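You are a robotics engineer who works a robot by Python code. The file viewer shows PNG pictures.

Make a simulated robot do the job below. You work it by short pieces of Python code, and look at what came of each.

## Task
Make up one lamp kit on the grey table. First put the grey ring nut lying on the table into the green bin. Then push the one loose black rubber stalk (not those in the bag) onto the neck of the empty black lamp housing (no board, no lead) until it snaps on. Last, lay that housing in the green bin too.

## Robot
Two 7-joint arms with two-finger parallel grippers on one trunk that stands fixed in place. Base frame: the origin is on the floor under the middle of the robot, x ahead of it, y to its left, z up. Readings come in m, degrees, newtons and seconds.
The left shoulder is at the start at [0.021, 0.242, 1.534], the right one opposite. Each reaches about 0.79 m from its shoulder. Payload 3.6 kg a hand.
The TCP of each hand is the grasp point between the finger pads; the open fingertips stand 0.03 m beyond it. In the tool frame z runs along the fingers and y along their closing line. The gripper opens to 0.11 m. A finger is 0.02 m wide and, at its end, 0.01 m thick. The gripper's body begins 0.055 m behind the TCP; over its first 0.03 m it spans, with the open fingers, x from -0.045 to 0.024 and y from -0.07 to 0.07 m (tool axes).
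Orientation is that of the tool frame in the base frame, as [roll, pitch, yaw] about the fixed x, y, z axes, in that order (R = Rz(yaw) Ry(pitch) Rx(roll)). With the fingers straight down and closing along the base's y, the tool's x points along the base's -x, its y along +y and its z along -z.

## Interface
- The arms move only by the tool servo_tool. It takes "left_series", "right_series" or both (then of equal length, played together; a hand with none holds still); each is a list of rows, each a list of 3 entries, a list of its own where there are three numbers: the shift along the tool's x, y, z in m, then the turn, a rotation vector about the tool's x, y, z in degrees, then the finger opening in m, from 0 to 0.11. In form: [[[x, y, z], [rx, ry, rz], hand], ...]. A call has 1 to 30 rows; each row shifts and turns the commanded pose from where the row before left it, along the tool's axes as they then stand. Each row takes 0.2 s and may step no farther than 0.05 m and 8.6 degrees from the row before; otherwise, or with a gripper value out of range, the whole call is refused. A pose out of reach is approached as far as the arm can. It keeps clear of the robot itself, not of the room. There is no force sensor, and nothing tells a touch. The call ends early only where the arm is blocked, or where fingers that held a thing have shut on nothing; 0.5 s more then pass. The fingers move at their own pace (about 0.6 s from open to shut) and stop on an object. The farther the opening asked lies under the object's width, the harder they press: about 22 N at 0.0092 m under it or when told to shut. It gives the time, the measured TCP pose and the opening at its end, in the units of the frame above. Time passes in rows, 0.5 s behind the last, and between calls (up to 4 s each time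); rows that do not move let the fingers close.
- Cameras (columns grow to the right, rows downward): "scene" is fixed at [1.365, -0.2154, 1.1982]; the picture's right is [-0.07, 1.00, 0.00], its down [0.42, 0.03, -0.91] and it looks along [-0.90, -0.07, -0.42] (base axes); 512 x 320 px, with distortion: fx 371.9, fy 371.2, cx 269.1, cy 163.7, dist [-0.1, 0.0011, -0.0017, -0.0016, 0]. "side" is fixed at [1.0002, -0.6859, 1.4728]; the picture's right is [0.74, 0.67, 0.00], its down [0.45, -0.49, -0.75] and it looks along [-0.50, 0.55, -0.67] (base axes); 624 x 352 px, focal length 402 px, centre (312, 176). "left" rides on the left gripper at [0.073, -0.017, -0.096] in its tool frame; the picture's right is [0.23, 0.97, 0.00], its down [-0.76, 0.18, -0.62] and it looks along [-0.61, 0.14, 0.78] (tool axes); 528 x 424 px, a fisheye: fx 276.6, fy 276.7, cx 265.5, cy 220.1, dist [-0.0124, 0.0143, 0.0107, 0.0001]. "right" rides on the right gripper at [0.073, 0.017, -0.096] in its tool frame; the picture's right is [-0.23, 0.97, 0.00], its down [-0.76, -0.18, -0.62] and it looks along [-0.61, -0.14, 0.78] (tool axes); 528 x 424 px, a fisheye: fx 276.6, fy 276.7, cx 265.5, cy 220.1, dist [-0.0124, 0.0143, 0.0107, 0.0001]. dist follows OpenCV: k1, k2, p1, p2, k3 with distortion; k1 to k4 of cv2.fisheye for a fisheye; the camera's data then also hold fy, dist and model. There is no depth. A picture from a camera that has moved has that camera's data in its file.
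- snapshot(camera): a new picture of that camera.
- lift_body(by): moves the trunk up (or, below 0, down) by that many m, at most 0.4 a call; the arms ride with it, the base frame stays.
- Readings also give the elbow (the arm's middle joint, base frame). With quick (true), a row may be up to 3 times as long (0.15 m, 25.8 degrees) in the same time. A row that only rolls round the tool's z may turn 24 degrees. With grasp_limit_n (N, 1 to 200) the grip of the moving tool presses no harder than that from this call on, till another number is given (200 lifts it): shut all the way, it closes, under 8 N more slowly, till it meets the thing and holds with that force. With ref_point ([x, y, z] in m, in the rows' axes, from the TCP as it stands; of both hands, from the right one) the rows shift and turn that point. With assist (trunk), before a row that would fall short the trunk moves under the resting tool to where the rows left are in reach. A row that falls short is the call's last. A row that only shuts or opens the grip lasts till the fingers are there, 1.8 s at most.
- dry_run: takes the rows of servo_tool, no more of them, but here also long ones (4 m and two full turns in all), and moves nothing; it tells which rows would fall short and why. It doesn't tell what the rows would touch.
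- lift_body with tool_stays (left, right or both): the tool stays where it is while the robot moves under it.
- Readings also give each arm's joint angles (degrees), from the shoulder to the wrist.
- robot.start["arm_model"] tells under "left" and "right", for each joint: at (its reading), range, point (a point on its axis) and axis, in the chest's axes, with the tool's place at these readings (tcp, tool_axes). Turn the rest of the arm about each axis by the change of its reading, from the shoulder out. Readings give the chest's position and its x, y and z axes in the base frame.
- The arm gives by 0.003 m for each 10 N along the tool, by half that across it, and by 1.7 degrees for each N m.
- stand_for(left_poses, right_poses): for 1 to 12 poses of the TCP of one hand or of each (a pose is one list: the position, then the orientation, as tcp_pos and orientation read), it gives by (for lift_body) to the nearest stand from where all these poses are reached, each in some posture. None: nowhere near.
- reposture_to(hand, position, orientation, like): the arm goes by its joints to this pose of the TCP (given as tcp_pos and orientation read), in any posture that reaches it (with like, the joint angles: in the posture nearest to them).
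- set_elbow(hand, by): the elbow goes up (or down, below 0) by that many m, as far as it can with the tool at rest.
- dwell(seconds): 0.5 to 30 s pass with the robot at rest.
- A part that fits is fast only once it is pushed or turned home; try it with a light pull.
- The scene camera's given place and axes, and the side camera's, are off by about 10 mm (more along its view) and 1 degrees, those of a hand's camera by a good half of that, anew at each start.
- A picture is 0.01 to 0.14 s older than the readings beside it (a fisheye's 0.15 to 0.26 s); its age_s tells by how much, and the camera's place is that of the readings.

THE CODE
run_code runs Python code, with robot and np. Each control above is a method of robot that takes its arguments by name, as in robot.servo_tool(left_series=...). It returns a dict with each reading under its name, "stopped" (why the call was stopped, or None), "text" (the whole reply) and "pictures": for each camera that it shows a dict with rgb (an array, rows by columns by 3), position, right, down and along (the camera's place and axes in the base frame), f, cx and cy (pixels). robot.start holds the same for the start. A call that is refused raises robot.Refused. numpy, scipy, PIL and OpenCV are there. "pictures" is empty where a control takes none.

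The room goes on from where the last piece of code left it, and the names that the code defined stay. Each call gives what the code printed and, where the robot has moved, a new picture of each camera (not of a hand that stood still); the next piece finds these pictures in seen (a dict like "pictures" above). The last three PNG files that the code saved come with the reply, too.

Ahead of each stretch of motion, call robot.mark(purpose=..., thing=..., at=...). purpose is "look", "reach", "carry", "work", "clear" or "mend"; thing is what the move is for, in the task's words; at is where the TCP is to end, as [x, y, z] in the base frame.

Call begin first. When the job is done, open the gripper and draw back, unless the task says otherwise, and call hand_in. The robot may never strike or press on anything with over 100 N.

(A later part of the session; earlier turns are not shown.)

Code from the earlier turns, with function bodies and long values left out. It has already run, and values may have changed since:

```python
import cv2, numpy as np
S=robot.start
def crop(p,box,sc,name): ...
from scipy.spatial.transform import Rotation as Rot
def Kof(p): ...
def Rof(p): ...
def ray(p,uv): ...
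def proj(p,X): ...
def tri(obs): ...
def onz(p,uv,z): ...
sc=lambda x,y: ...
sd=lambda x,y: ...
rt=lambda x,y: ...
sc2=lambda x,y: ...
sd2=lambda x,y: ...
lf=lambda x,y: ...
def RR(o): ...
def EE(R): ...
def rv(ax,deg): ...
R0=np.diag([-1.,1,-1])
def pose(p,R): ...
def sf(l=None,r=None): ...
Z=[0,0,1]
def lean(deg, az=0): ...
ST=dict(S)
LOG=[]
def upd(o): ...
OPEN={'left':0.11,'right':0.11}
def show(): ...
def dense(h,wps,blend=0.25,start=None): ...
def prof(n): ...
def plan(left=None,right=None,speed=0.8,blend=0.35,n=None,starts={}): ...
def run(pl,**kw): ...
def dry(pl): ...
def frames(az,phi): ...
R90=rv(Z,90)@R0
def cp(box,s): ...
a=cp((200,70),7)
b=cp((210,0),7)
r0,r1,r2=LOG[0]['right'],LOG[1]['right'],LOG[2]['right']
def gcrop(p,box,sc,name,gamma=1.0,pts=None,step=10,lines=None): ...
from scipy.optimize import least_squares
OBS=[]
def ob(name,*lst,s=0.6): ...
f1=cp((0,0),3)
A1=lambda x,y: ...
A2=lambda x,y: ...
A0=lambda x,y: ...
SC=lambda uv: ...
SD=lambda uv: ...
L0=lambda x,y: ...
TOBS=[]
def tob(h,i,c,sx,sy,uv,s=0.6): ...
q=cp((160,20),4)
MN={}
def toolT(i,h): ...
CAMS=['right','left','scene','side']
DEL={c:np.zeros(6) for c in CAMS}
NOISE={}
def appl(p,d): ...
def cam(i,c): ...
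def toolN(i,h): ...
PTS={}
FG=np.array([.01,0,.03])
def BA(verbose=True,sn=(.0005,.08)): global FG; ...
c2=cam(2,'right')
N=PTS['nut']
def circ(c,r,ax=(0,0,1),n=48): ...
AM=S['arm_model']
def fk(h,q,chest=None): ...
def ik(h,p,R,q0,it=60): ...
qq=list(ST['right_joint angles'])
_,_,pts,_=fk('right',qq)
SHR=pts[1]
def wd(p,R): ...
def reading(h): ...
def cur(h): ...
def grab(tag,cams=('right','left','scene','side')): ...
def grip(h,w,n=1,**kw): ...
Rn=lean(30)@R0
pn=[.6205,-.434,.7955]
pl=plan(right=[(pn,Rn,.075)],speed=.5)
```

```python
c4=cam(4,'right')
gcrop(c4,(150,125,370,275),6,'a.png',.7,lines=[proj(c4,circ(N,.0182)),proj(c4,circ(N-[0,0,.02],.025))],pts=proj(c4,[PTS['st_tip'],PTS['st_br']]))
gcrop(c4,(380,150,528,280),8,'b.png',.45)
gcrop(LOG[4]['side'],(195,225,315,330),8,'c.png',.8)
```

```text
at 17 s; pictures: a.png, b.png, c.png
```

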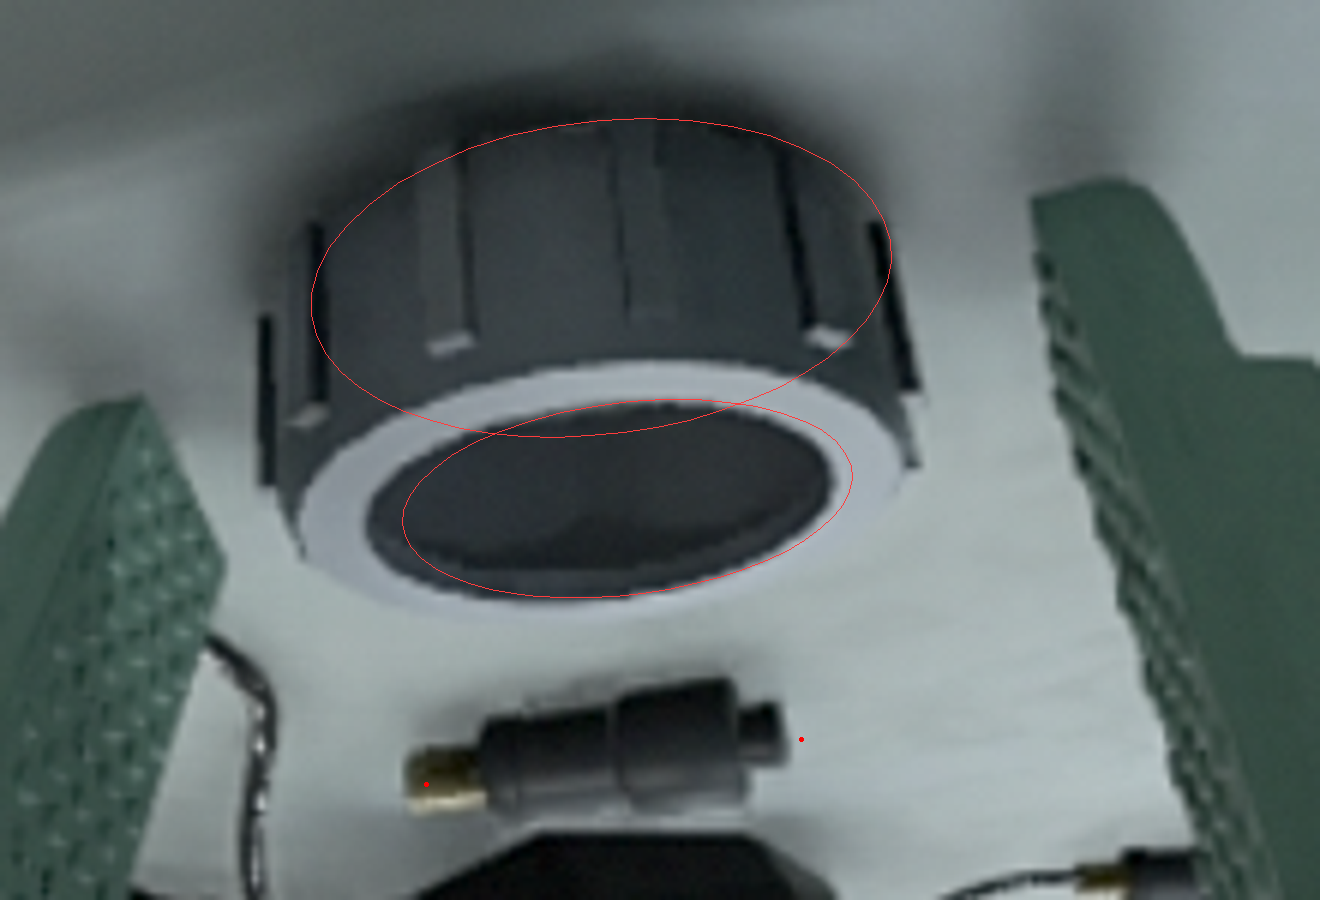

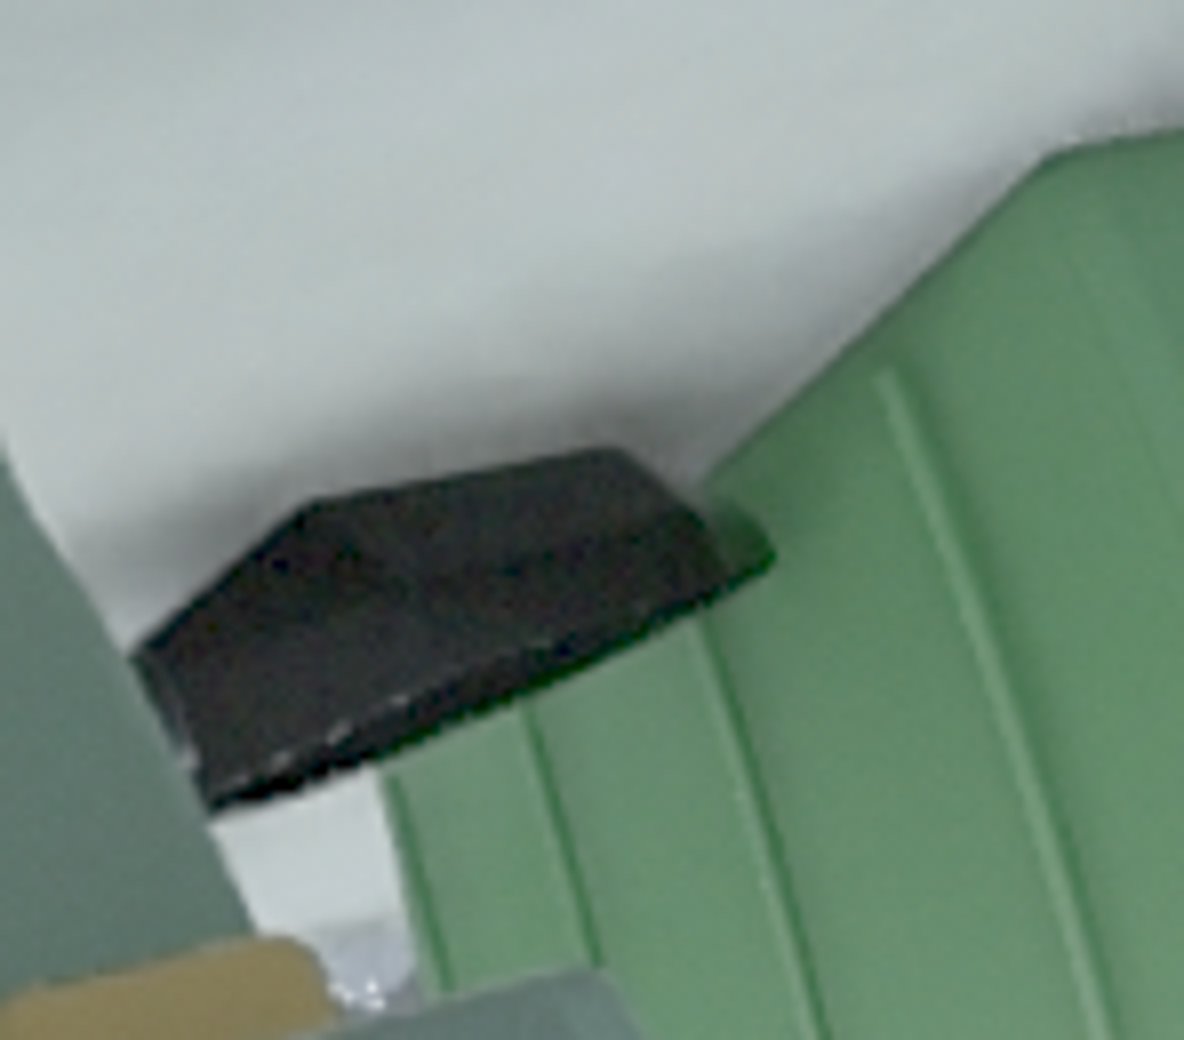

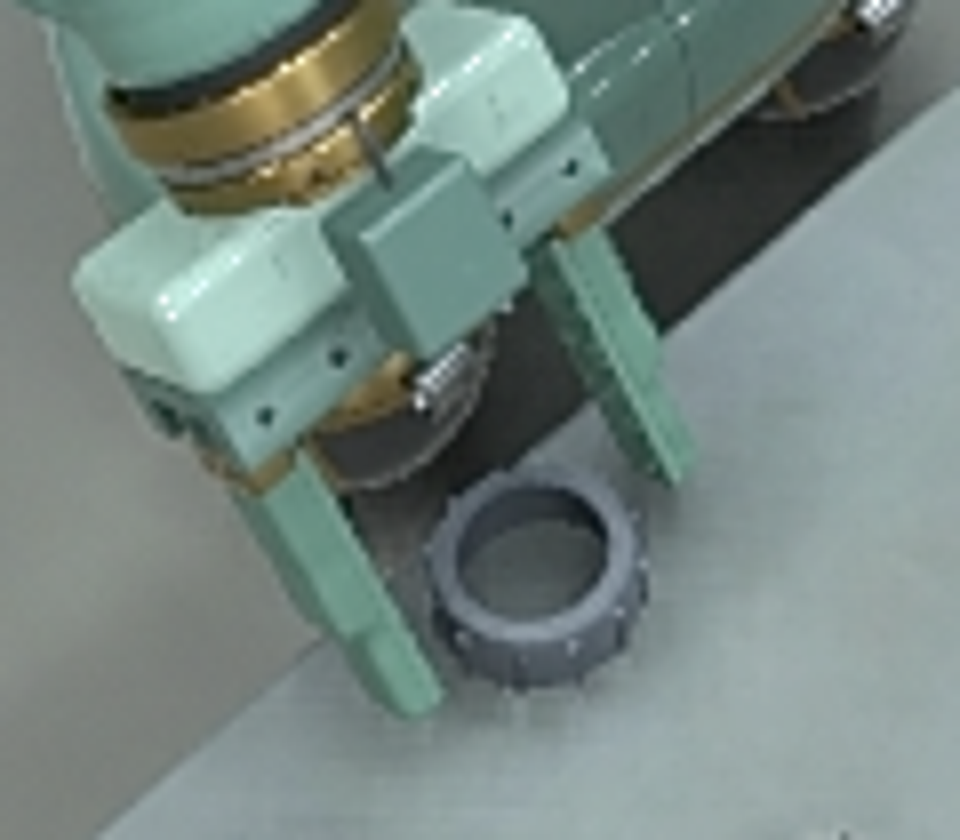

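```python
CMD={'right':(np.array([.6205,-.4347,.795]),RR([179.95,29.85,-179.95])),'left':(np.array([.6413,.0603,1.0]),RR([-90.15,40.1,-135.15]))}
def cur(h): return CMD[h][0].copy(),CMD[h][1].copy()
def run(pl,**kw):
    o=upd(robot.servo_tool(**pl,**kw))
    for k,v in pl.items():
        h=k.split('_')[0]; OPEN[h]=v[-1][2]; p,R=CMD[h]
        for r in v: p=p+R@np.array(r[0],float); R=R@Rot.from_rotvec(np.radians(r[1])).as_matrix()
        CMD[h]=(p,R); print('CMD',h,p,np.round(EE(R),2),'FK',fk(h,ST[h+'_joint angles'])[0])
    print(o['text']); return o
_grab=grab
def grab(tag):
    d=_grab(tag); d['CMD']={h:cur(h) for h in CMD}; return d
grip('right',.038)
wp=[([.635,-.415,.90],Rn,.038),([.69,-.31,.955],Rn,.038),([.78,-.162,.945],Rn,.038)]
pl=plan(right=wp,speed=.7,blend=.5); o=dry(pl)
if 'every row is in reach' in o['text'] and ST['right_opening']>.045:
    robot.mark(purpose='carry',thing='grey ring nut',at=[.8635,-.162,.80])
    run(pl); g=grab('over bin')
```

```text
CMD right [ 0.6205 -0.4347  0.795 ] [ 179.95   29.85 -179.95] FK [ 0.6206 -0.4339  0.7961]
time_s: 17.2
left_tcp_pos: [0.6413, 0.0614, 1.0001]
left_orientation: [-90.1, 40.1, -135.2]
left_opening: 0.041
left_joint angles: [85.7, 4.2, -12.1, 124.7, 70.3, -97.0, 87.6]
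left_elbow: [0.4729, 0.2616, 0.7201]
right_tcp_pos: [0.62, -0.434, 0.7956]
right_orientation: [179.9, 29.8, -180.0]
right_opening: 0.0512
right_joint angles: [77.2, 75.1, -22.7, 112.0, 109.8, -109.3, 62.1]
right_elbow: [0.2872, -0.5431, 0.8327]
right joints allow a turn about the tool's z of: [110.0, -250.0]
trunk travel left (down, up): [0.0, 0.763]
chest position: [0.1871, -0.0, 0.8873]
chest axes: [[0.8561, 0.0001, -0.5168], [0.0, 1.0, 0.0002], [0.5168, -0.0002, 0.8561]]
rows [15]
every row is in reach
CMD right [ 0.78  -0.162  0.945] [180.  30. 180.] FK [ 0.7799 -0.1594  0.9453]
time_s: 20.6
left_tcp_pos: [0.6414, 0.0612, 1.0001]
left_orientation: [-90.1, 40.1, -135.2]
left_opening: 0.041
left_joint angles: [85.6, 4.2, -12.2, 124.6, 70.2, -96.9, 87.6]
left_elbow: [0.4726, 0.2559, 0.7204]
right_tcp_pos: [0.7793, -0.1603, 0.9446]
right_orientation: [179.9, 29.8, -180.0]
right_opening: 0.0512
right_joint angles: [128.4, 15.8, -52.0, 63.7, 105.2, -134.0, 85.1]
right_elbow: [0.5061, -0.3046, 0.9372]
right joints allow a turn about the tool's z of: [90.0, -260.0]
trunk travel left (down, up): [0.0, 0.763]
chest position: [0.1869, 0.0002, 0.8877]
chest axes: [[0.8564, 0.0, -0.5163], [0.0, 1.0, 0.0], [0.5163, 0.0, 0.8564]]
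shot 5 over bin
left [0.6413 0.0613 0.999 ] [ -90.24   40.11 -135.15]
right [ 0.7806 -0.1601  0.9445] [ 179.88   29.84 -179.82]
at 21 s; pictures: scene, right, side
```

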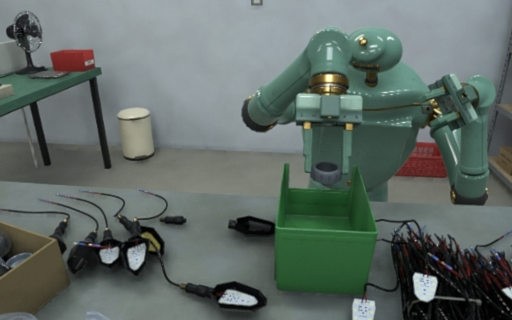

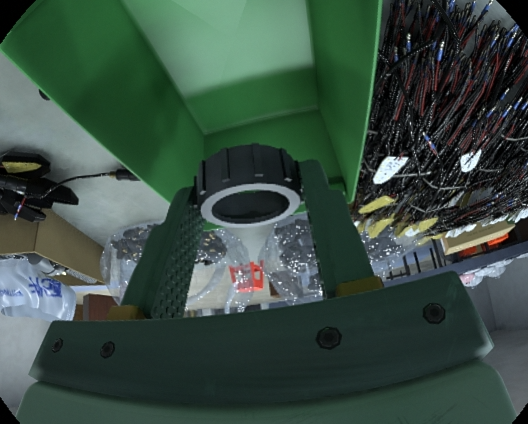

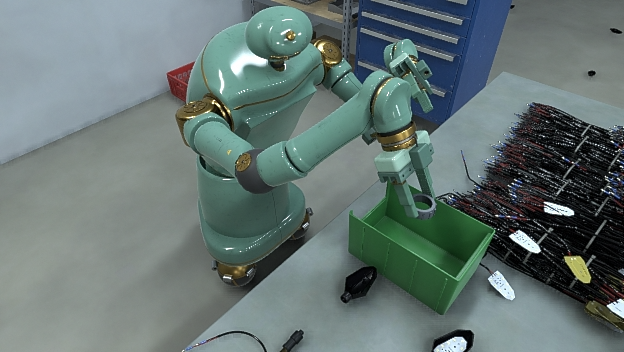

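```python
c5=cam(5,'right')
def seg(p,q,n=20): return np.linspace(p,q,n)
B=[PTS[k] for k in('bin_nr','bin_fr','bin_farl','bin_nl')]
gcrop(c5,(0,0,420,260),3,'a.png',.8,lines=[proj(c5,seg(B[i],B[i+1])) for i in range(3)])
p,R=toolT(5,'right'); cs=cam(5,'scene')
body=[p+R@[-.024,y,z] for y,z in((-.06,-.055),(.06,-.055),(.06,-.105),(-.06,-.105),(-.06,-.055))]
gcrop(cs,(265,70,385,245),6,'b.png',.8,lines=[proj(cs,body),proj(cs,B)])
for uv in [(205,135),(320,109)]: print(onz(c5,uv,.766))
```

```text
[ 0.9139 -0.2296  0.766 ]
[ 0.9142 -0.0903  0.766 ]
at 21 s; pictures: a.png, b.png
```

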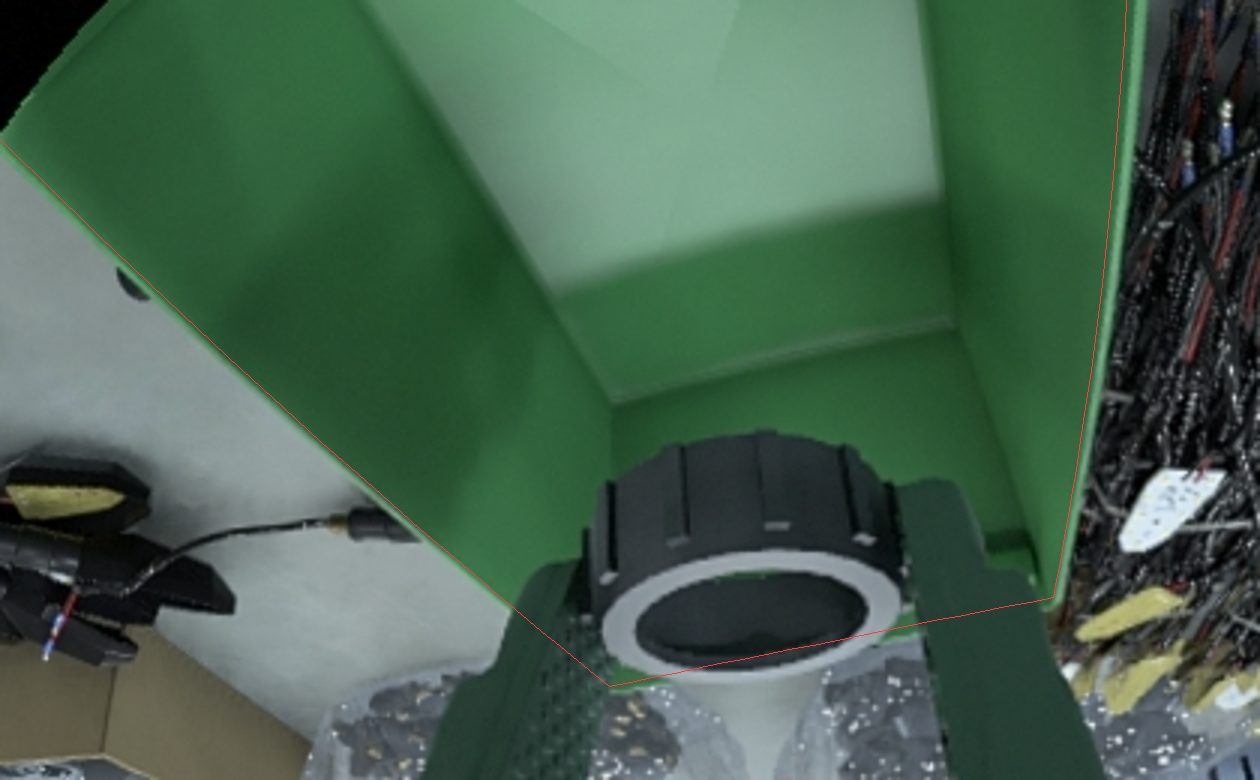

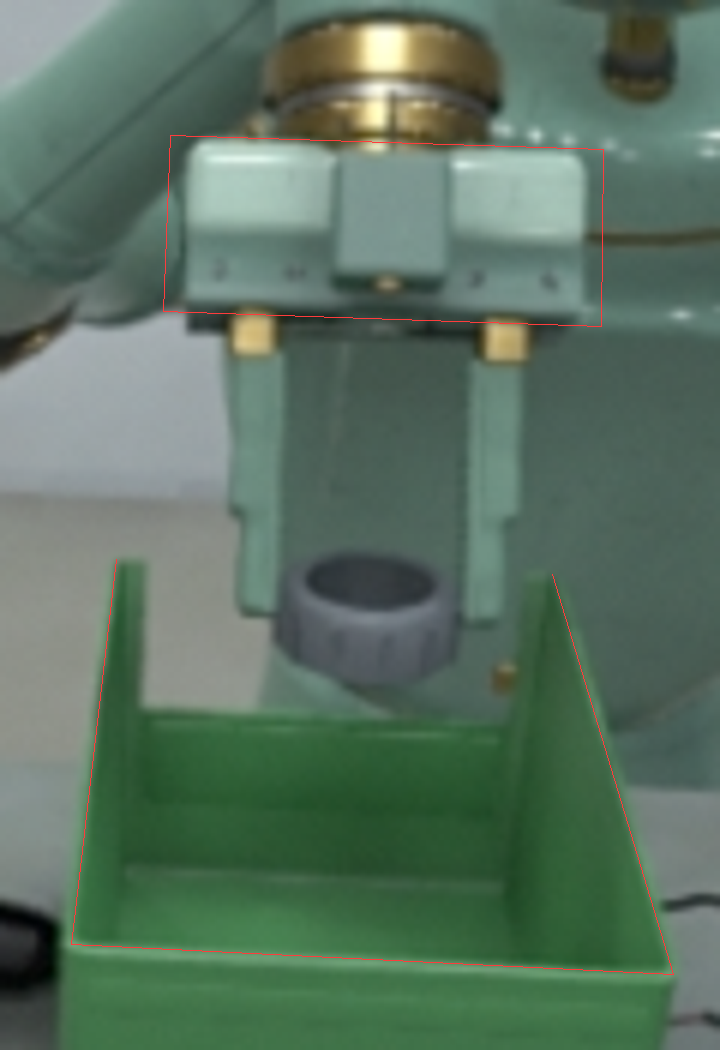

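```python
q=cp((150,125),6); A4=lambda x,y:(4,'right',q(x,y))
ob('nut',A4(601,502)); ob('st_tip',A4(785,733)); ob('st_br',A4(407,783)); ob('w1',(4,'right',(7.5,219.5)),s=1)
A5=lambda x,y:(5,'right',f1(x,y))
ob('bin_farl',A5(1056,606)); ob('fl_farl',A5(957,328),A1(1264,326),s=1)
BA(sn=(.0008,.1))
gcrop(r1,(370,20,500,165),7,'a.png',.7,pts=proj(cam(1,'right'),[PTS['fl_farl'],[PTS['fl_farl'][0],-.229,PTS['fl_farl'][2]]]))
```

```text
rms 0.5039694799135136
right [ 0.0076 -0.0031  0.0057] [0.1712 0.2483 0.5668] +- [0.0005 0.001  0.0012]
left [-0.0014 -0.0064  0.006 ] [-0.07    0.1622 -0.6774] +- [0.0005 0.0011 0.0012]
scene [0.01   0.0039 0.0018] [ 0.5196 -0.7181 -0.7017] +- [0.0029 0.0033 0.003 ]
side [-0.003   0.0036  0.0123] [ 0.2225 -0.192   0.0329] +- [0.0056 0.0045 0.0028]
FG [0.0098 0.001  0.0276]
('bin_fr', 3, 'left', array([ 1.6814, -0.6241]))
('w1', 4, 'right', array([ 1.7552, -0.0126]))
('lefttip', 1, 'left', array([ 1.3903, -0.9225]))
('righttip', 3, 'side', array([ 0.7843, -1.0218]))
('righttip', 3, 'side', array([1.2645, 0.2599]))
ba [ 0.8331 -0.9769  0.8512] [0.004  0.0058 0.003 ]
bb [ 0.9372 -0.5769  0.8533] [0.002  0.0015 0.0017]
bc [ 0.8329 -0.9771  0.7625] [0.0044 0.0063 0.0039]
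bin_farl [ 0.9115 -0.0889  0.8866] [0.0016 0.001  0.0012]
bin_fl [ 0.6817 -0.2261  0.8865] [0.0012 0.0009 0.0014]
bin_floor [ 0.6866 -0.0952  0.7688] [0.0026 0.0017 0.0026]
bin_fr [ 0.9111 -0.234   0.8854] [0.0015 0.0011 0.0014]
bin_nl [ 0.6815 -0.0906  0.887 ] [0.0014 0.001  0.0016]
bin_nr [ 0.6831 -0.2356  0.886 ] [0.0012 0.0009 0.0014]
fl_farl [ 0.9023 -0.0948  0.775 ] [0.0061 0.0021 0.0057]
lab1 [ 0.6805 -0.2143  0.7986] [0.0018 0.0013 0.0019]
lab2 [ 0.6791 -0.2162  0.8237] [0.0019 0.0016 0.0019]
lab3 [ 0.678  -0.1109  0.8018] [0.002  0.0012 0.0022]
nut [ 0.6322 -0.4344  0.7815] [0.0012 0.0007 0.0015]
st_br [ 0.7374 -0.4894  0.7694] [0.0016 0.001  0.0015]
st_tip [ 0.7375 -0.4334  0.7719] [0.0014 0.0008 0.0014]
w1 [ 0.6034 -0.5986  0.7646] [0.0014 0.0013 0.0017]
w2 [ 0.6296 -0.7363  0.7639] [0.0016 0.0019 0.002 ]
w3 [ 0.6554 -0.7838  0.764 ] [0.0017 0.0021 0.0021]
w4 [ 0.6816 -0.8148  0.7633] [0.0018 0.0022 0.0021]
w5 [ 0.737  -0.9159  0.7625] [0.0032 0.0051 0.0034]
(0, 'left') [-0.      0.0001  0.0002] [-0.0158  0.0149 -0.0209]
(0, 'right') [-0.0004  0.     -0.0002] [-0.0128 -0.0619  0.0155]
(1, 'right') [ 0.0002  0.0003 -0.0007] [ 0.0587 -0.0068  0.0816]
(2, 'right') [ 0.0001 -0.0001 -0.0008] [-0.04    0.0235 -0.0195]
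(3, 'left') [ 0.0003 -0.0001  0.0003] [-0.0007 -0.002   0.0068]
(4, 'right') [0.0015 0.0003 0.0011] [-0.0224  0.1027  0.0027]
(5, 'right') [-0.0004 -0.0005  0.0001] [ 0.0336 -0.0305 -0.0143]
at 21 s; pictures: a.png
```

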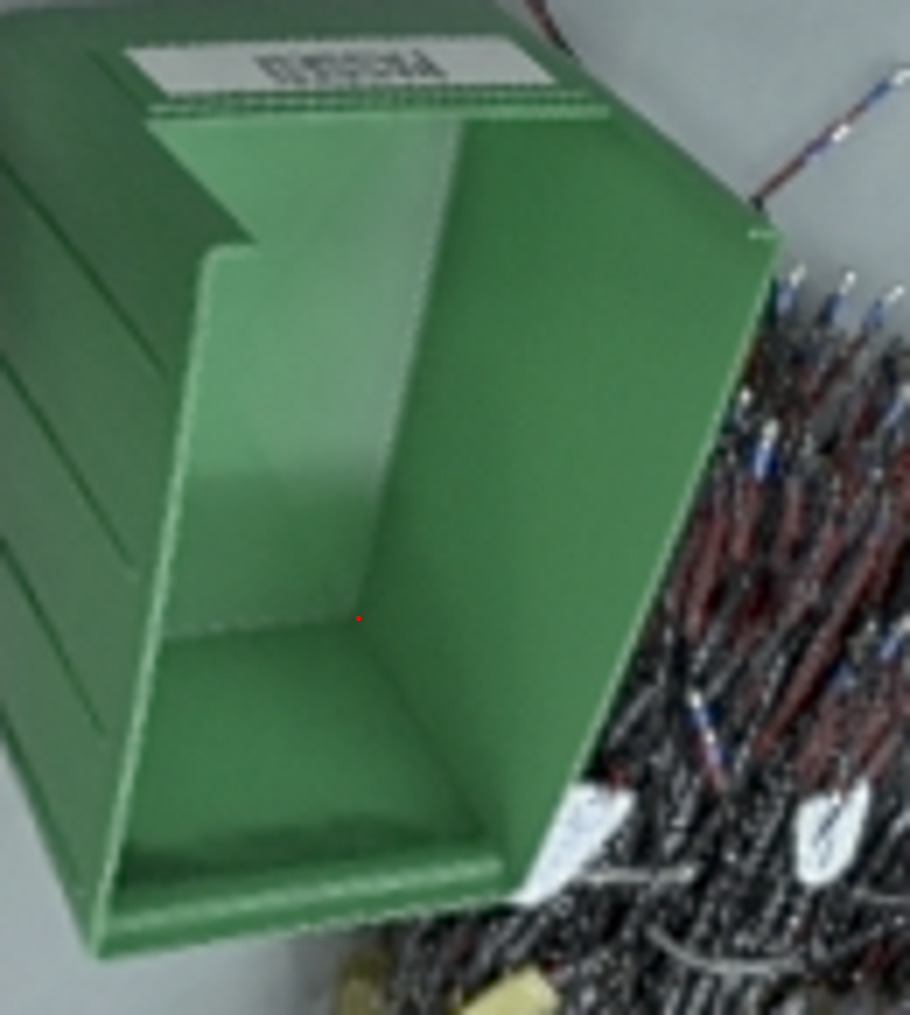

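```python
pl=plan(right=[([.861,-.1625,.802],Rn,.038)],speed=.5); o=dry(pl)
print(ik('right',np.array([.861,-.1625,.802]),Rn,ST['right_joint angles']))
if 'every row is in reach' in o['text']:
    run(pl); g=grab('nut down')
```

```text
rows [10]
every row is in reach
(array([ 116.,   10.,  -52.,   46.,   77., -104.,   59.]), 0.0, array([ 0.5157, -0.2713,  0.8703]))
CMD right [ 0.861  -0.1625  0.802 ] [-180.   30. -180.] FK [ 0.8612 -0.1612  0.8016]
time_s: 23.1
left_tcp_pos: [0.6415, 0.0613, 1.0]
left_orientation: [-90.1, 40.1, -135.2]
left_opening: 0.041
left_joint angles: [85.6, 4.2, -12.2, 124.6, 70.2, -96.9, 87.6]
left_elbow: [0.4733, 0.2613, 0.7238]
right_tcp_pos: [0.8597, -0.1612, 0.8015]
right_orientation: [179.9, 29.7, -179.9]
right_opening: 0.0512
right_joint angles: [116.8, 9.7, -52.8, 45.9, 78.3, -103.1, 58.7]
right_elbow: [0.5132, -0.27, 0.873]
right joints allow a turn about the tool's z of: [110.0, -230.0]
trunk travel left (down, up): [0.0, 0.763]
chest position: [0.187, 0.0002, 0.8877]
chest axes: [[0.8563, 0.0, -0.5164], [0.0, 1.0, 0.0], [0.5164, 0.0, 0.8563]]
shot 6 nut down
left [0.6414 0.0614 0.9989] [ -90.25   40.11 -135.16]
right [ 0.8612 -0.1606  0.7993] [ 179.98   29.84 -179.84]
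at 23 s; pictures: scene, right, side
```

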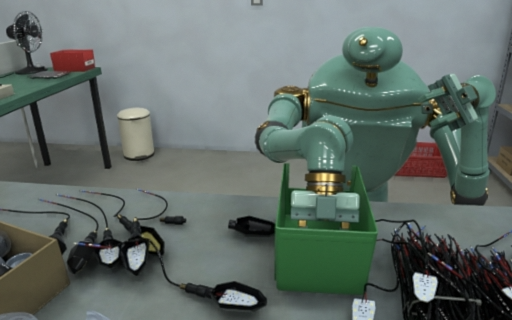

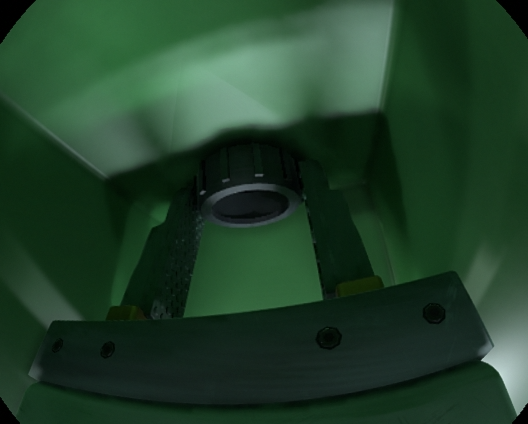

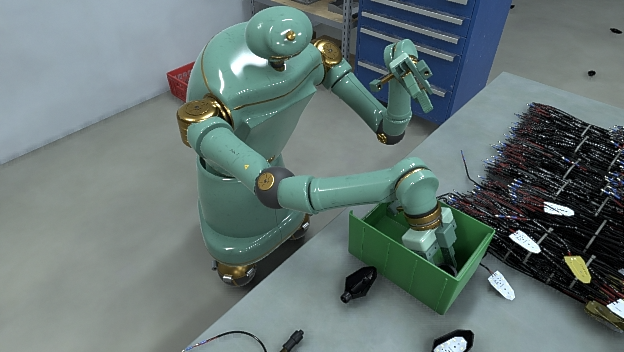

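```python
c6=cam(6,'right'); c5=cam(5,'right')
print(tri([(c5,(205,135)),(c6,(106,179))]),tri([(c5,(319,109)),(c6,(383,112))]))
gcrop(c6,(80,80,420,250),4,'a.png',.6)
```

```text
(array([ 0.8495, -0.2136,  0.7929]), [0.0231, 0.0231]) (array([ 0.8705, -0.0929,  0.7742]), [0.0228, 0.0228])
at 23 s; pictures: a.png
```

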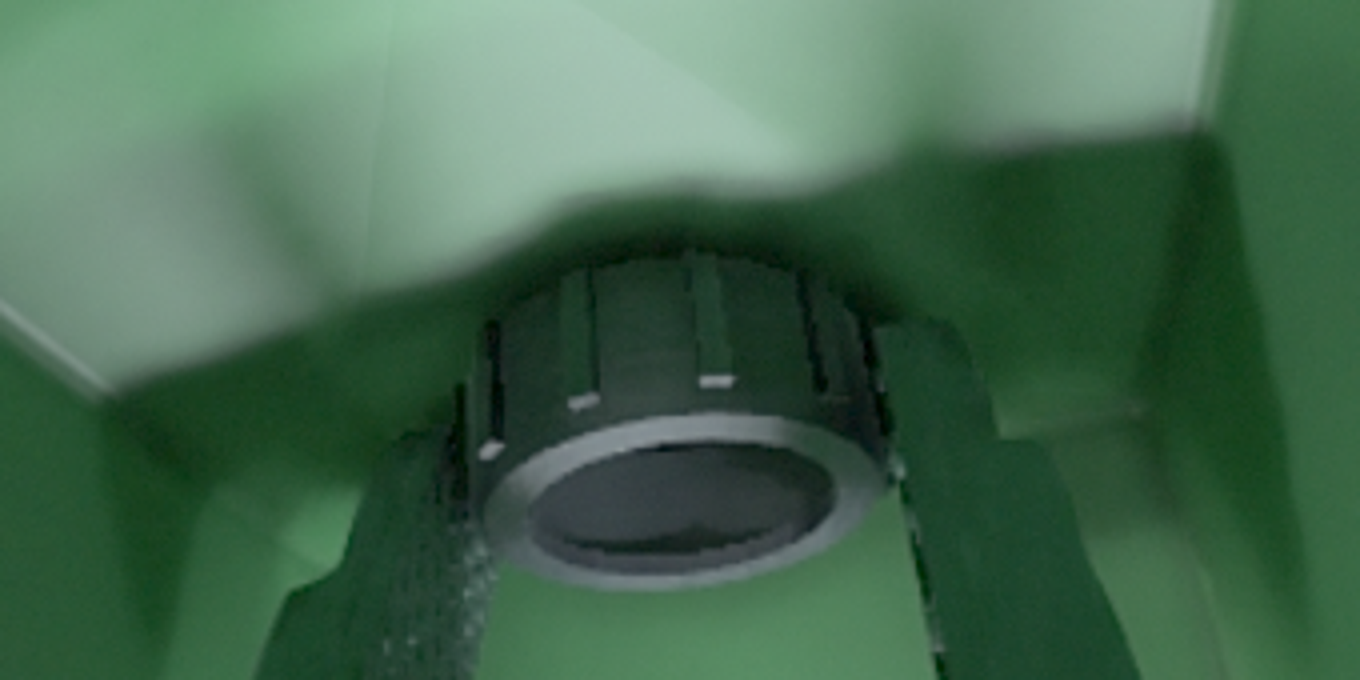

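```python
fl=tri([(c5,(319,109)),(c6,(365.3,182.5))]); print(fl)
wp=[([.785,-.1625,.945],Rn,.066),([.735,-.29,.955],lean(18)@rv(Z,30)@R0,.045),([.7375,-.448,.85],R90,.04)]
OPEN['right']=.066
pl=plan(right=wp,speed=.75,blend=.25); o=dry(pl)
print(ik('right',np.array([.7375,-.448,.793]),R90,[100,40,-40,50,100,-120,0]))
dry(plan(right=wp+[([.7375,-.448,.793],R90,.04)],speed=.9))
```

```text
(array([ 0.9144, -0.0922,  0.764 ]), [0.0002, 0.0002])
rows [22]
every row is in reach
(array([ 117.,   35.,  -43.,   42.,  116., -153.,  -30.]), 0.0001, array([ 0.4708, -0.4055,  0.8788]))
rows [21]
every row is in reach
at 23 s; pictures: scene, side
```

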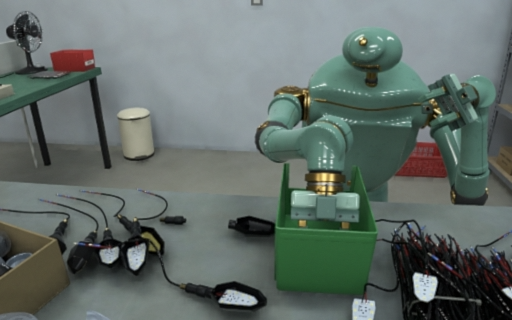

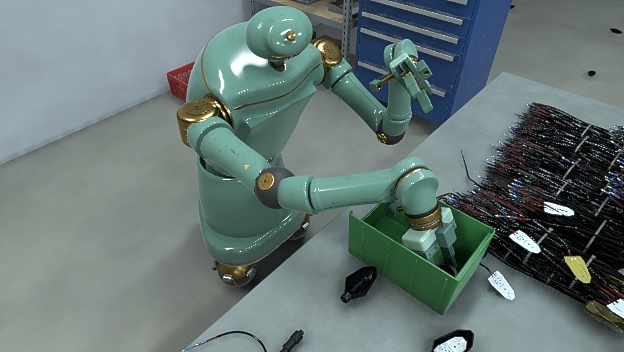

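```python
d=[float(v) for v in cur('right')[1].T@[0,0,-.002]]
run({'right_series':[[d,[0,0,0],.038]]})
robot.mark(purpose='clear',thing='grey ring nut',at=[.785,-.1625,.945])
grip('right',.066)
Rs=lean(3)@R90
wp=[([.785,-.1625,.945],Rn,.066),([.735,-.29,.955],lean(18)@rv(Z,30)@R0,.045),([.733,-.448,.85],Rs,.036)]
pl=plan(right=wp,speed=.75,blend=.25); o=dry(pl)
if 'every row is in reach' in o['text']:
    robot.mark(purpose='reach',thing='black rubber stalk',at=[.7365,-.448,.792])
    run(pl); g=grab('over stalk')
```

```text
CMD right [ 0.861  -0.1625  0.8   ] [-180.   30. -180.] FK [ 0.8607 -0.1605  0.8004]
time_s: 23.5
left_tcp_pos: [0.6415, 0.0612, 0.9999]
left_orientation: [-90.1, 40.1, -135.2]
left_opening: 0.041
left_joint angles: [85.6, 4.2, -12.2, 124.6, 70.2, -96.9, 87.5]
left_elbow: [0.4717, 0.2601, 0.7202]
right_tcp_pos: [0.8607, -0.1615, 0.7997]
right_orientation: [179.9, 29.7, -180.0]
right_opening: 0.0512
right_joint angles: [116.6, 9.8, -52.9, 46.3, 78.3, -103.1, 58.9]
right_elbow: [0.5165, -0.2703, 0.8728]
right joints allow a turn about the tool's z of: [110.0, -230.0]
trunk travel left (down, up): [0.0, 0.763]
chest position: [0.187, 0.0002, 0.8877]
chest axes: [[0.8563, 0.0, -0.5164], [0.0, 1.0, 0.0], [0.5164, 0.0, 0.8563]]
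CMD right [ 0.861  -0.1625  0.8   ] [-180.   30. -180.] FK [ 0.8617 -0.1606  0.7998]
time_s: 24.1
left_tcp_pos: [0.6415, 0.0612, 1.0]
left_orientation: [-90.1, 40.1, -135.2]
left_opening: 0.041
left_joint angles: [85.6, 4.2, -12.2, 124.6, 70.2, -96.9, 87.5]
left_elbow: [0.4717, 0.2601, 0.7202]
right_tcp_pos: [0.8619, -0.1608, 0.7987]
right_orientation: [179.9, 29.7, -180.0]
right_opening: 0.0663
right_joint angles: [116.7, 9.6, -52.9, 45.7, 78.2, -102.8, 58.6]
right_elbow: [0.5188, -0.2715, 0.8687]
right joints allow a turn about the tool's z of: [110.0, -230.0]
trunk travel left (down, up): [0.0, 0.763]
chest position: [0.187, 0.0002, 0.8877]
chest axes: [[0.8564, 0.0, -0.5164], [0.0, 1.0, 0.0], [0.5164, 0.0, 0.8564]]
rows [22]
every row is in reach
CMD right [ 0.733 -0.448  0.85 ] [-177.    0.  -90.] FK [ 0.7345 -0.4466  0.8487]
time_s: 28.9
left_tcp_pos: [0.6415, 0.0612, 1.0]
left_orientation: [-90.1, 40.1, -135.2]
left_opening: 0.041
left_joint angles: [85.7, 4.2, -12.2, 124.7, 70.2, -97.0, 87.7]
left_elbow: [0.4756, 0.2618, 0.7204]
right_tcp_pos: [0.7346, -0.4477, 0.8491]
right_orientation: [-177.3, -0.1, -89.9]
right_opening: 0.0363
right_joint angles: [127.9, 38.0, -59.7, 40.9, 127.2, -149.4, -30.1]
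right_elbow: [0.4592, -0.4134, 0.9228]
right joints allow a turn about the tool's z of: [220.0, -150.0]
trunk travel left (down, up): [0.0, 0.763]
chest position: [0.1873, 0.0002, 0.8871]
chest axes: [[0.8558, 0.0, -0.5172], [0.0, 1.0, 0.0], [0.5172, 0.0, 0.8558]]
shot 7 over stalk
left [0.6414 0.0613 0.999 ] [ -90.25   40.12 -135.15]
right [ 0.7362 -0.4474  0.8486] [-177.2    -0.1   -89.86]
at 29 s; pictures: scene, right, side
```

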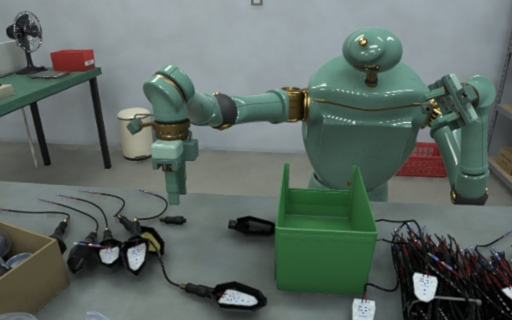

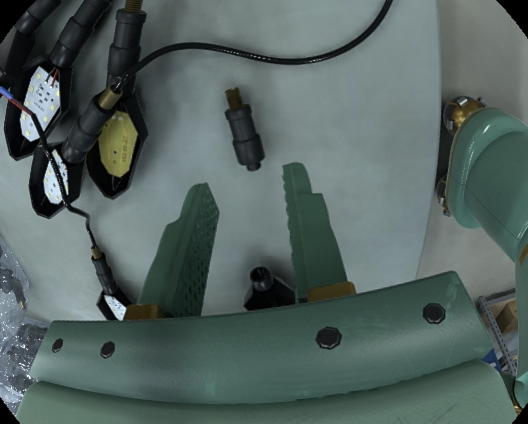

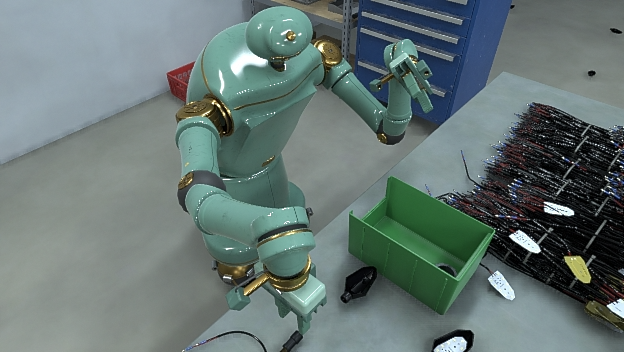

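```python
c7=cam(7,'right')
gcrop(c7,(185,75,315,225),7,'a.png',.6,pts=proj(c7,[PTS['st_tip'],PTS['st_br']]))
gcrop(c7,(230,255,310,315),12,'b.png',.45)
gcrop(c7,(0,0,170,230),5,'c.png',.5)
```

```text
at 29 s; pictures: a.png, b.png, c.png
```

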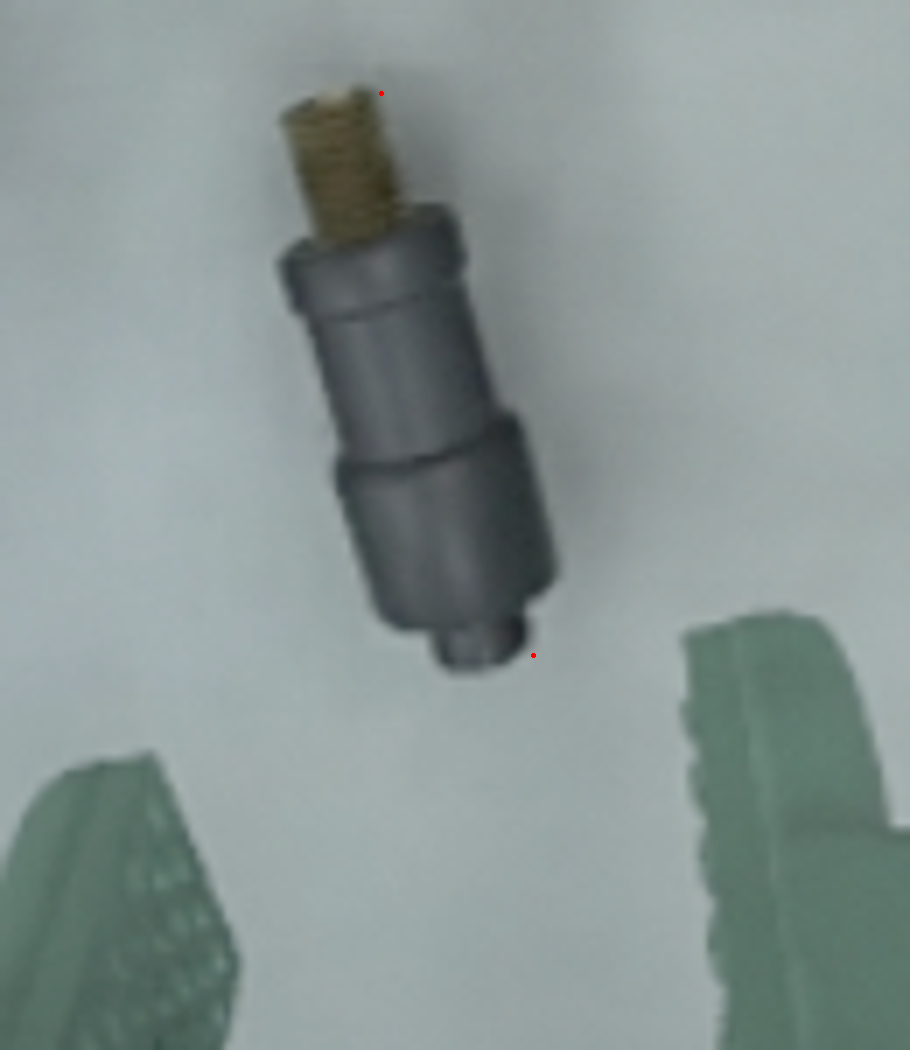

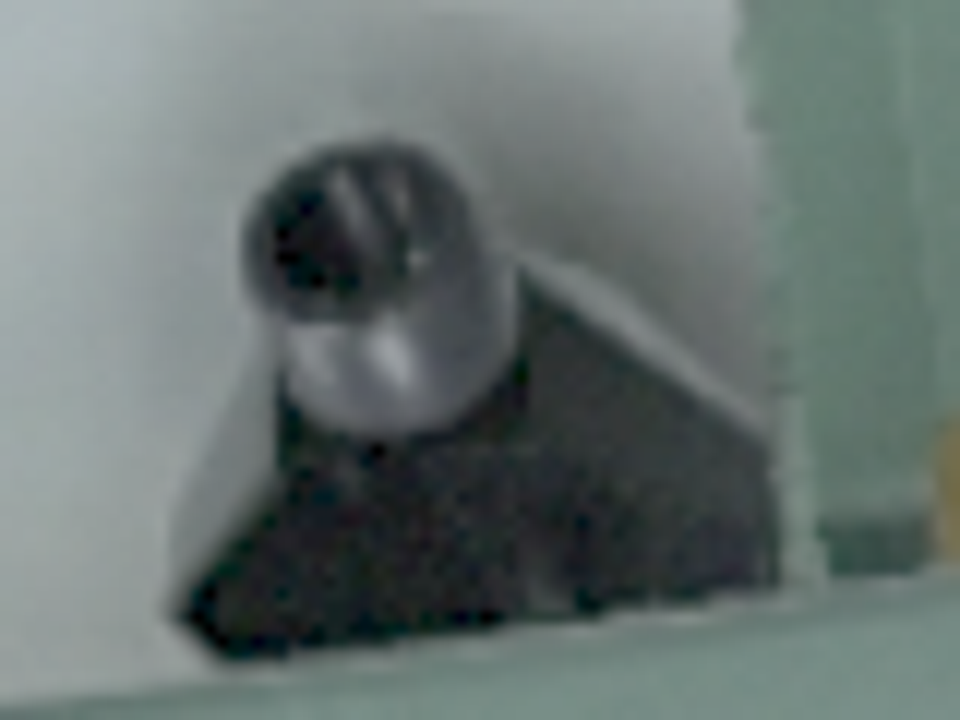

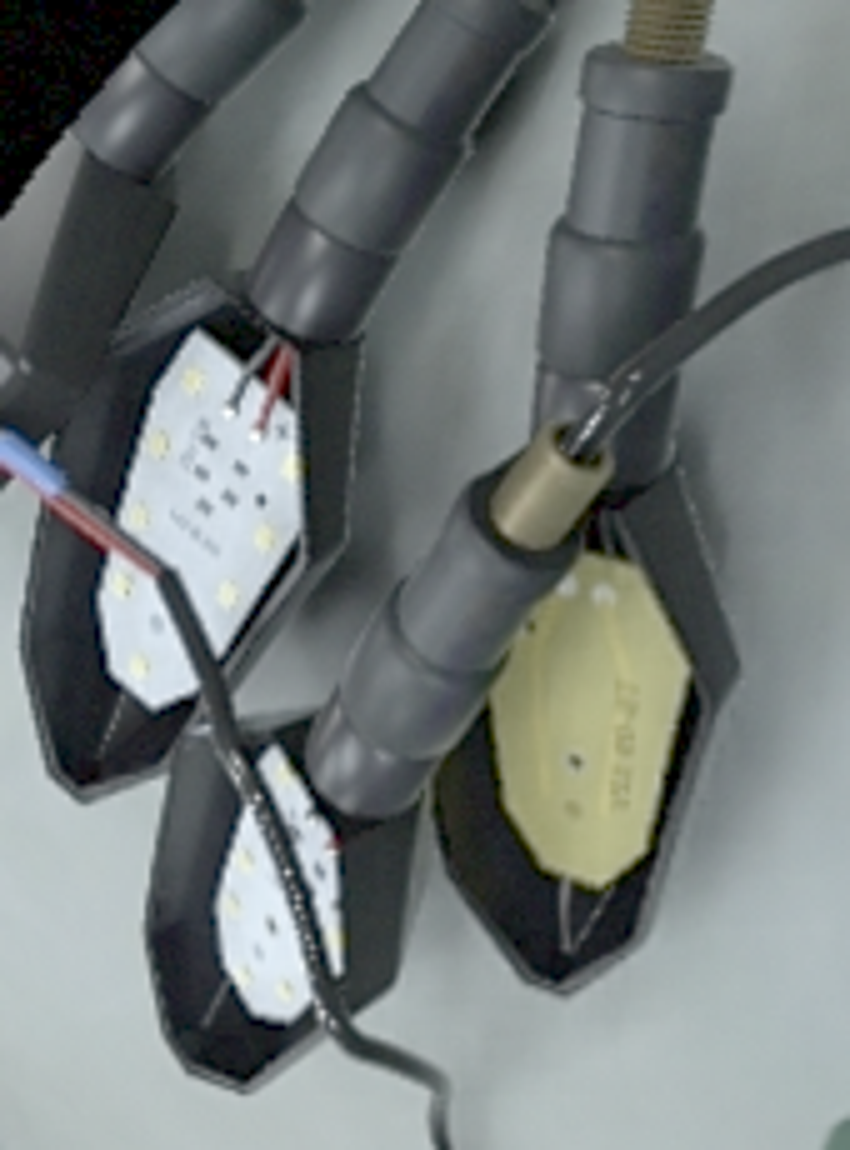

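```python
def fuse(i):
    d=LOG[i]
    if d.get('fused'): return
    for h in('left','right'):
        Ts=[toolT(i,h),d[h+'_T']]
        d[h+'_rawcam']=Ts[0]
        if 'ST' in d:
            old=dict(ST); ST.update(d['ST']); p,R,_,_=fk(h,ST[h+'_joint angles']); ST.update(old); U,_,Vt=np.linalg.svd(R); Ts.append((p,U@Vt))
        p=np.mean([t[0] for t in Ts],0); R=Rot.from_matrix([t[1] for t in Ts]).mean().as_matrix()
        c=dict(d[h]); c['position']=p+R@MN[h][0]; c['right'],c['down'],c['along']=(R@MN[h][1]).T; d[h]=c
    d['fused']=True
for i in range(len(LOG)): fuse(i)
def grab(tag):
    d=_grab(tag); d['CMD']={h:cur(h) for h in CMD}; fuse(len(LOG)-1)
    for h in('left','right'):
        p,R=toolT(len(LOG)-1,h); print('fused',h,p,np.round(EE(R),2))
    return d
q=cp((185,75),7); A7=lambda x,y:(7,'right',q(x,y))
ob('st_tip',A7(482,646)); ob('st_br',A7(328,105))
tob('right',7,'right',1,-1,q(155,750));tob('right',7,'right',-1,-1,q(242,965));tob('right',7,'right',1,1,q(682,635))
q=cp((230,255),12); ob('neck',(7,'right',q(355,230)),SD(sd(800,415)),SC(sc(622,448)),(1,'right',b(730,488)),(2,'right',cp((340,100),5)(97,405)),s=.8)
NOISE.clear(); BA(sn=(.0007,.1))
```

```text
rms 0.5308034313852665
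right [ 0.0074 -0.0044  0.0072] [-0.0822  0.3215  0.585 ] +- [0.0004 0.0009 0.001 ]
left [-0.0013 -0.0075  0.0074] [-0.2307  0.1398 -0.6684] +- [0.0005 0.001  0.0011]
scene [0.0098 0.0026 0.0001] [ 0.3085 -0.7056 -0.7297] +- [0.0029 0.0032 0.0027]
side [-0.0023  0.0029  0.0109] [ 0.0703 -0.2051 -0.0827] +- [0.0056 0.0045 0.0026]
FG [0.0097 0.0008 0.0287]
('bin_fr', 3, 'left', array([ 1.7486, -0.4956]))
('w1', 4, 'right', array([ 1.6985, -0.0766]))
('lefttip', 1, 'left', array([ 1.1758, -1.0084]))
('righttip', 3, 'side', array([ 0.6892, -1.4587]))
ba [ 0.8351 -0.9774  0.8504] [0.0039 0.0057 0.0029]
bb [ 0.9392 -0.577   0.8532] [0.0017 0.0013 0.0016]
bc [ 0.8353 -0.9776  0.7616] [0.0042 0.0062 0.0038]
bin_farl [ 0.9129 -0.0888  0.8863] [0.0014 0.0009 0.0011]
bin_fl [ 0.6828 -0.226   0.8857] [0.001  0.0009 0.0013]
bin_floor [ 0.6879 -0.0949  0.7673] [0.0025 0.0017 0.0025]
bin_fr [ 0.9128 -0.2339  0.8854] [0.0013 0.001  0.0014]
bin_nl [ 0.6827 -0.0904  0.886 ] [0.0012 0.001  0.0015]
bin_nr [ 0.6843 -0.2355  0.8851] [0.001  0.0009 0.0013]
fl_farl [ 0.9033 -0.0949  0.7753] [0.0059 0.0021 0.0056]
lab1 [ 0.6821 -0.214   0.7976] [0.0016 0.0012 0.0018]
lab2 [ 0.6805 -0.216   0.8229] [0.0017 0.0016 0.0018]
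lab3 [ 0.6796 -0.1105  0.8007] [0.0018 0.0011 0.0021]
neck [ 0.7591 -0.3392  0.7813] [0.001  0.0009 0.0014]
nut [ 0.6339 -0.4345  0.7801] [0.001  0.0005 0.0013]
st_br [ 0.7396 -0.4891  0.7686] [0.0009 0.0006 0.0013]
st_tip [ 0.7399 -0.4338  0.7706] [0.0009 0.0006 0.0013]
w1 [ 0.6052 -0.5988  0.7631] [0.0011 0.0011 0.0015]
w2 [ 0.6315 -0.7365  0.7623] [0.0013 0.0017 0.0018]
w3 [ 0.6574 -0.784   0.7624] [0.0014 0.0019 0.0019]
w4 [ 0.6837 -0.8151  0.7619] [0.0015 0.0019 0.0019]
w5 [ 0.7393 -0.9163  0.7612] [0.003  0.005  0.0033]
(0, 'left') [-0.0001  0.0001  0.0001] [-0.0155  0.0022 -0.0274]
(0, 'right') [-0.0003  0.0001 -0.0001] [-0.0142 -0.0627  0.0159]
(1, 'right') [-0.      0.0004 -0.0008] [ 0.054  -0.0315  0.0664]
(2, 'right') [0.0004 0.0004 0.    ] [-0.1052  0.0532 -0.0106]
(3, 'left') [0.0003 0.0001 0.0003] [-0.018   0.0126  0.0196]
(4, 'right') [ 0.0006 -0.0003  0.001 ] [ 0.0176  0.089  -0.0015]
(5, 'right') [-0.0003 -0.0003  0.0001] [ 0.0204 -0.03   -0.0099]
(7, 'right') [ 0.0011  0.0001 -0.0002] [0.0002 0.0578 0.0159]
at 29 s; pictures: none, as the robot has not moved
```

```python
def tocmd(h,p,R,i=-1):
    # commanded pose that should give actual pose (p,R), from the offset seen at shot i
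    pa,Ra=toolN(i,h); pc,Rc=LOG[i]['CMD'][h]
    return np.array(p)+(pc-pa),Rc@Ra.T@R
q=cp((185,75),7); c7=cam(7,'right')
for n,uv in [('collar rear',(365,232)),('collar front',(380,290)),('step',(425,440)),('shoulder',(470,598))]: print(n,onz(c7,q(*uv),.7698))
print(toolN(7,'right')[0])
pc,Rc=tocmd('right',[.7386,-.4485,.7925],Rs); print(pc)
pl=plan(right=[(pc,Rc,.034)],speed=.35); o=dry(pl)
run(pl); g=grab('at stalk')
c8=cam(8,'right'); gcrop(c8,(170,70,340,250),5,'a.png',.6,pts=proj(c8,[PTS['st_tip'],PTS['st_br']]))
gcrop(g['scene'],(140,170,220,240),10,'b.png',.7)
```

```text
collar rear [ 0.7396 -0.4769  0.7698]
collar front [ 0.7398 -0.4713  0.7698]
step [ 0.7397 -0.4562  0.7698]
shoulder [ 0.7398 -0.4394  0.7698]
[ 0.7339 -0.4471  0.849 ]
[ 0.7377 -0.4494  0.7935]
rows [5]
every row is in reach
CMD right [ 0.7377 -0.4494  0.7935] [-176.7     0.12  -90.14] FK [ 0.7394 -0.4471  0.7939]
time_s: 30.3
left_tcp_pos: [0.6414, 0.0611, 1.0001]
left_orientation: [-90.2, 40.1, -135.2]
left_opening: 0.041
left_joint angles: [85.8, 4.2, -12.2, 124.6, 70.3, -97.0, 87.7]
left_elbow: [0.4756, 0.2618, 0.7204]
right_tcp_pos: [0.7389, -0.4491, 0.7933]
right_orientation: [-176.7, -0.2, -90.0]
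right_opening: 0.0334
right_joint angles: [119.4, 40.8, -56.5, 47.4, 119.6, -140.0, -34.7]
right_elbow: [0.4551, -0.4302, 0.8847]
right joints allow a turn about the tool's z of: [220.0, -150.0]
trunk travel left (down, up): [0.0, 0.763]
chest position: [0.1873, 0.0001, 0.8871]
chest axes: [[0.8559, 0.0001, -0.5172], [0.0, 1.0, 0.0001], [0.5172, -0.0001, 0.8559]]
shot 8 at stalk
left [0.6413 0.0612 0.9991] [ -90.26   40.13 -135.16]
right [ 0.7395 -0.4472  0.7922] [-176.73   -0.12  -90.01]
fused left [0.6416 0.061  0.9998] [ -90.23   40.1  -135.18]
fused right [ 0.7393 -0.4478  0.7931] [-176.7    -0.14  -90.01]
at 30 s; pictures: scene, right, side, a.png, b.png
```

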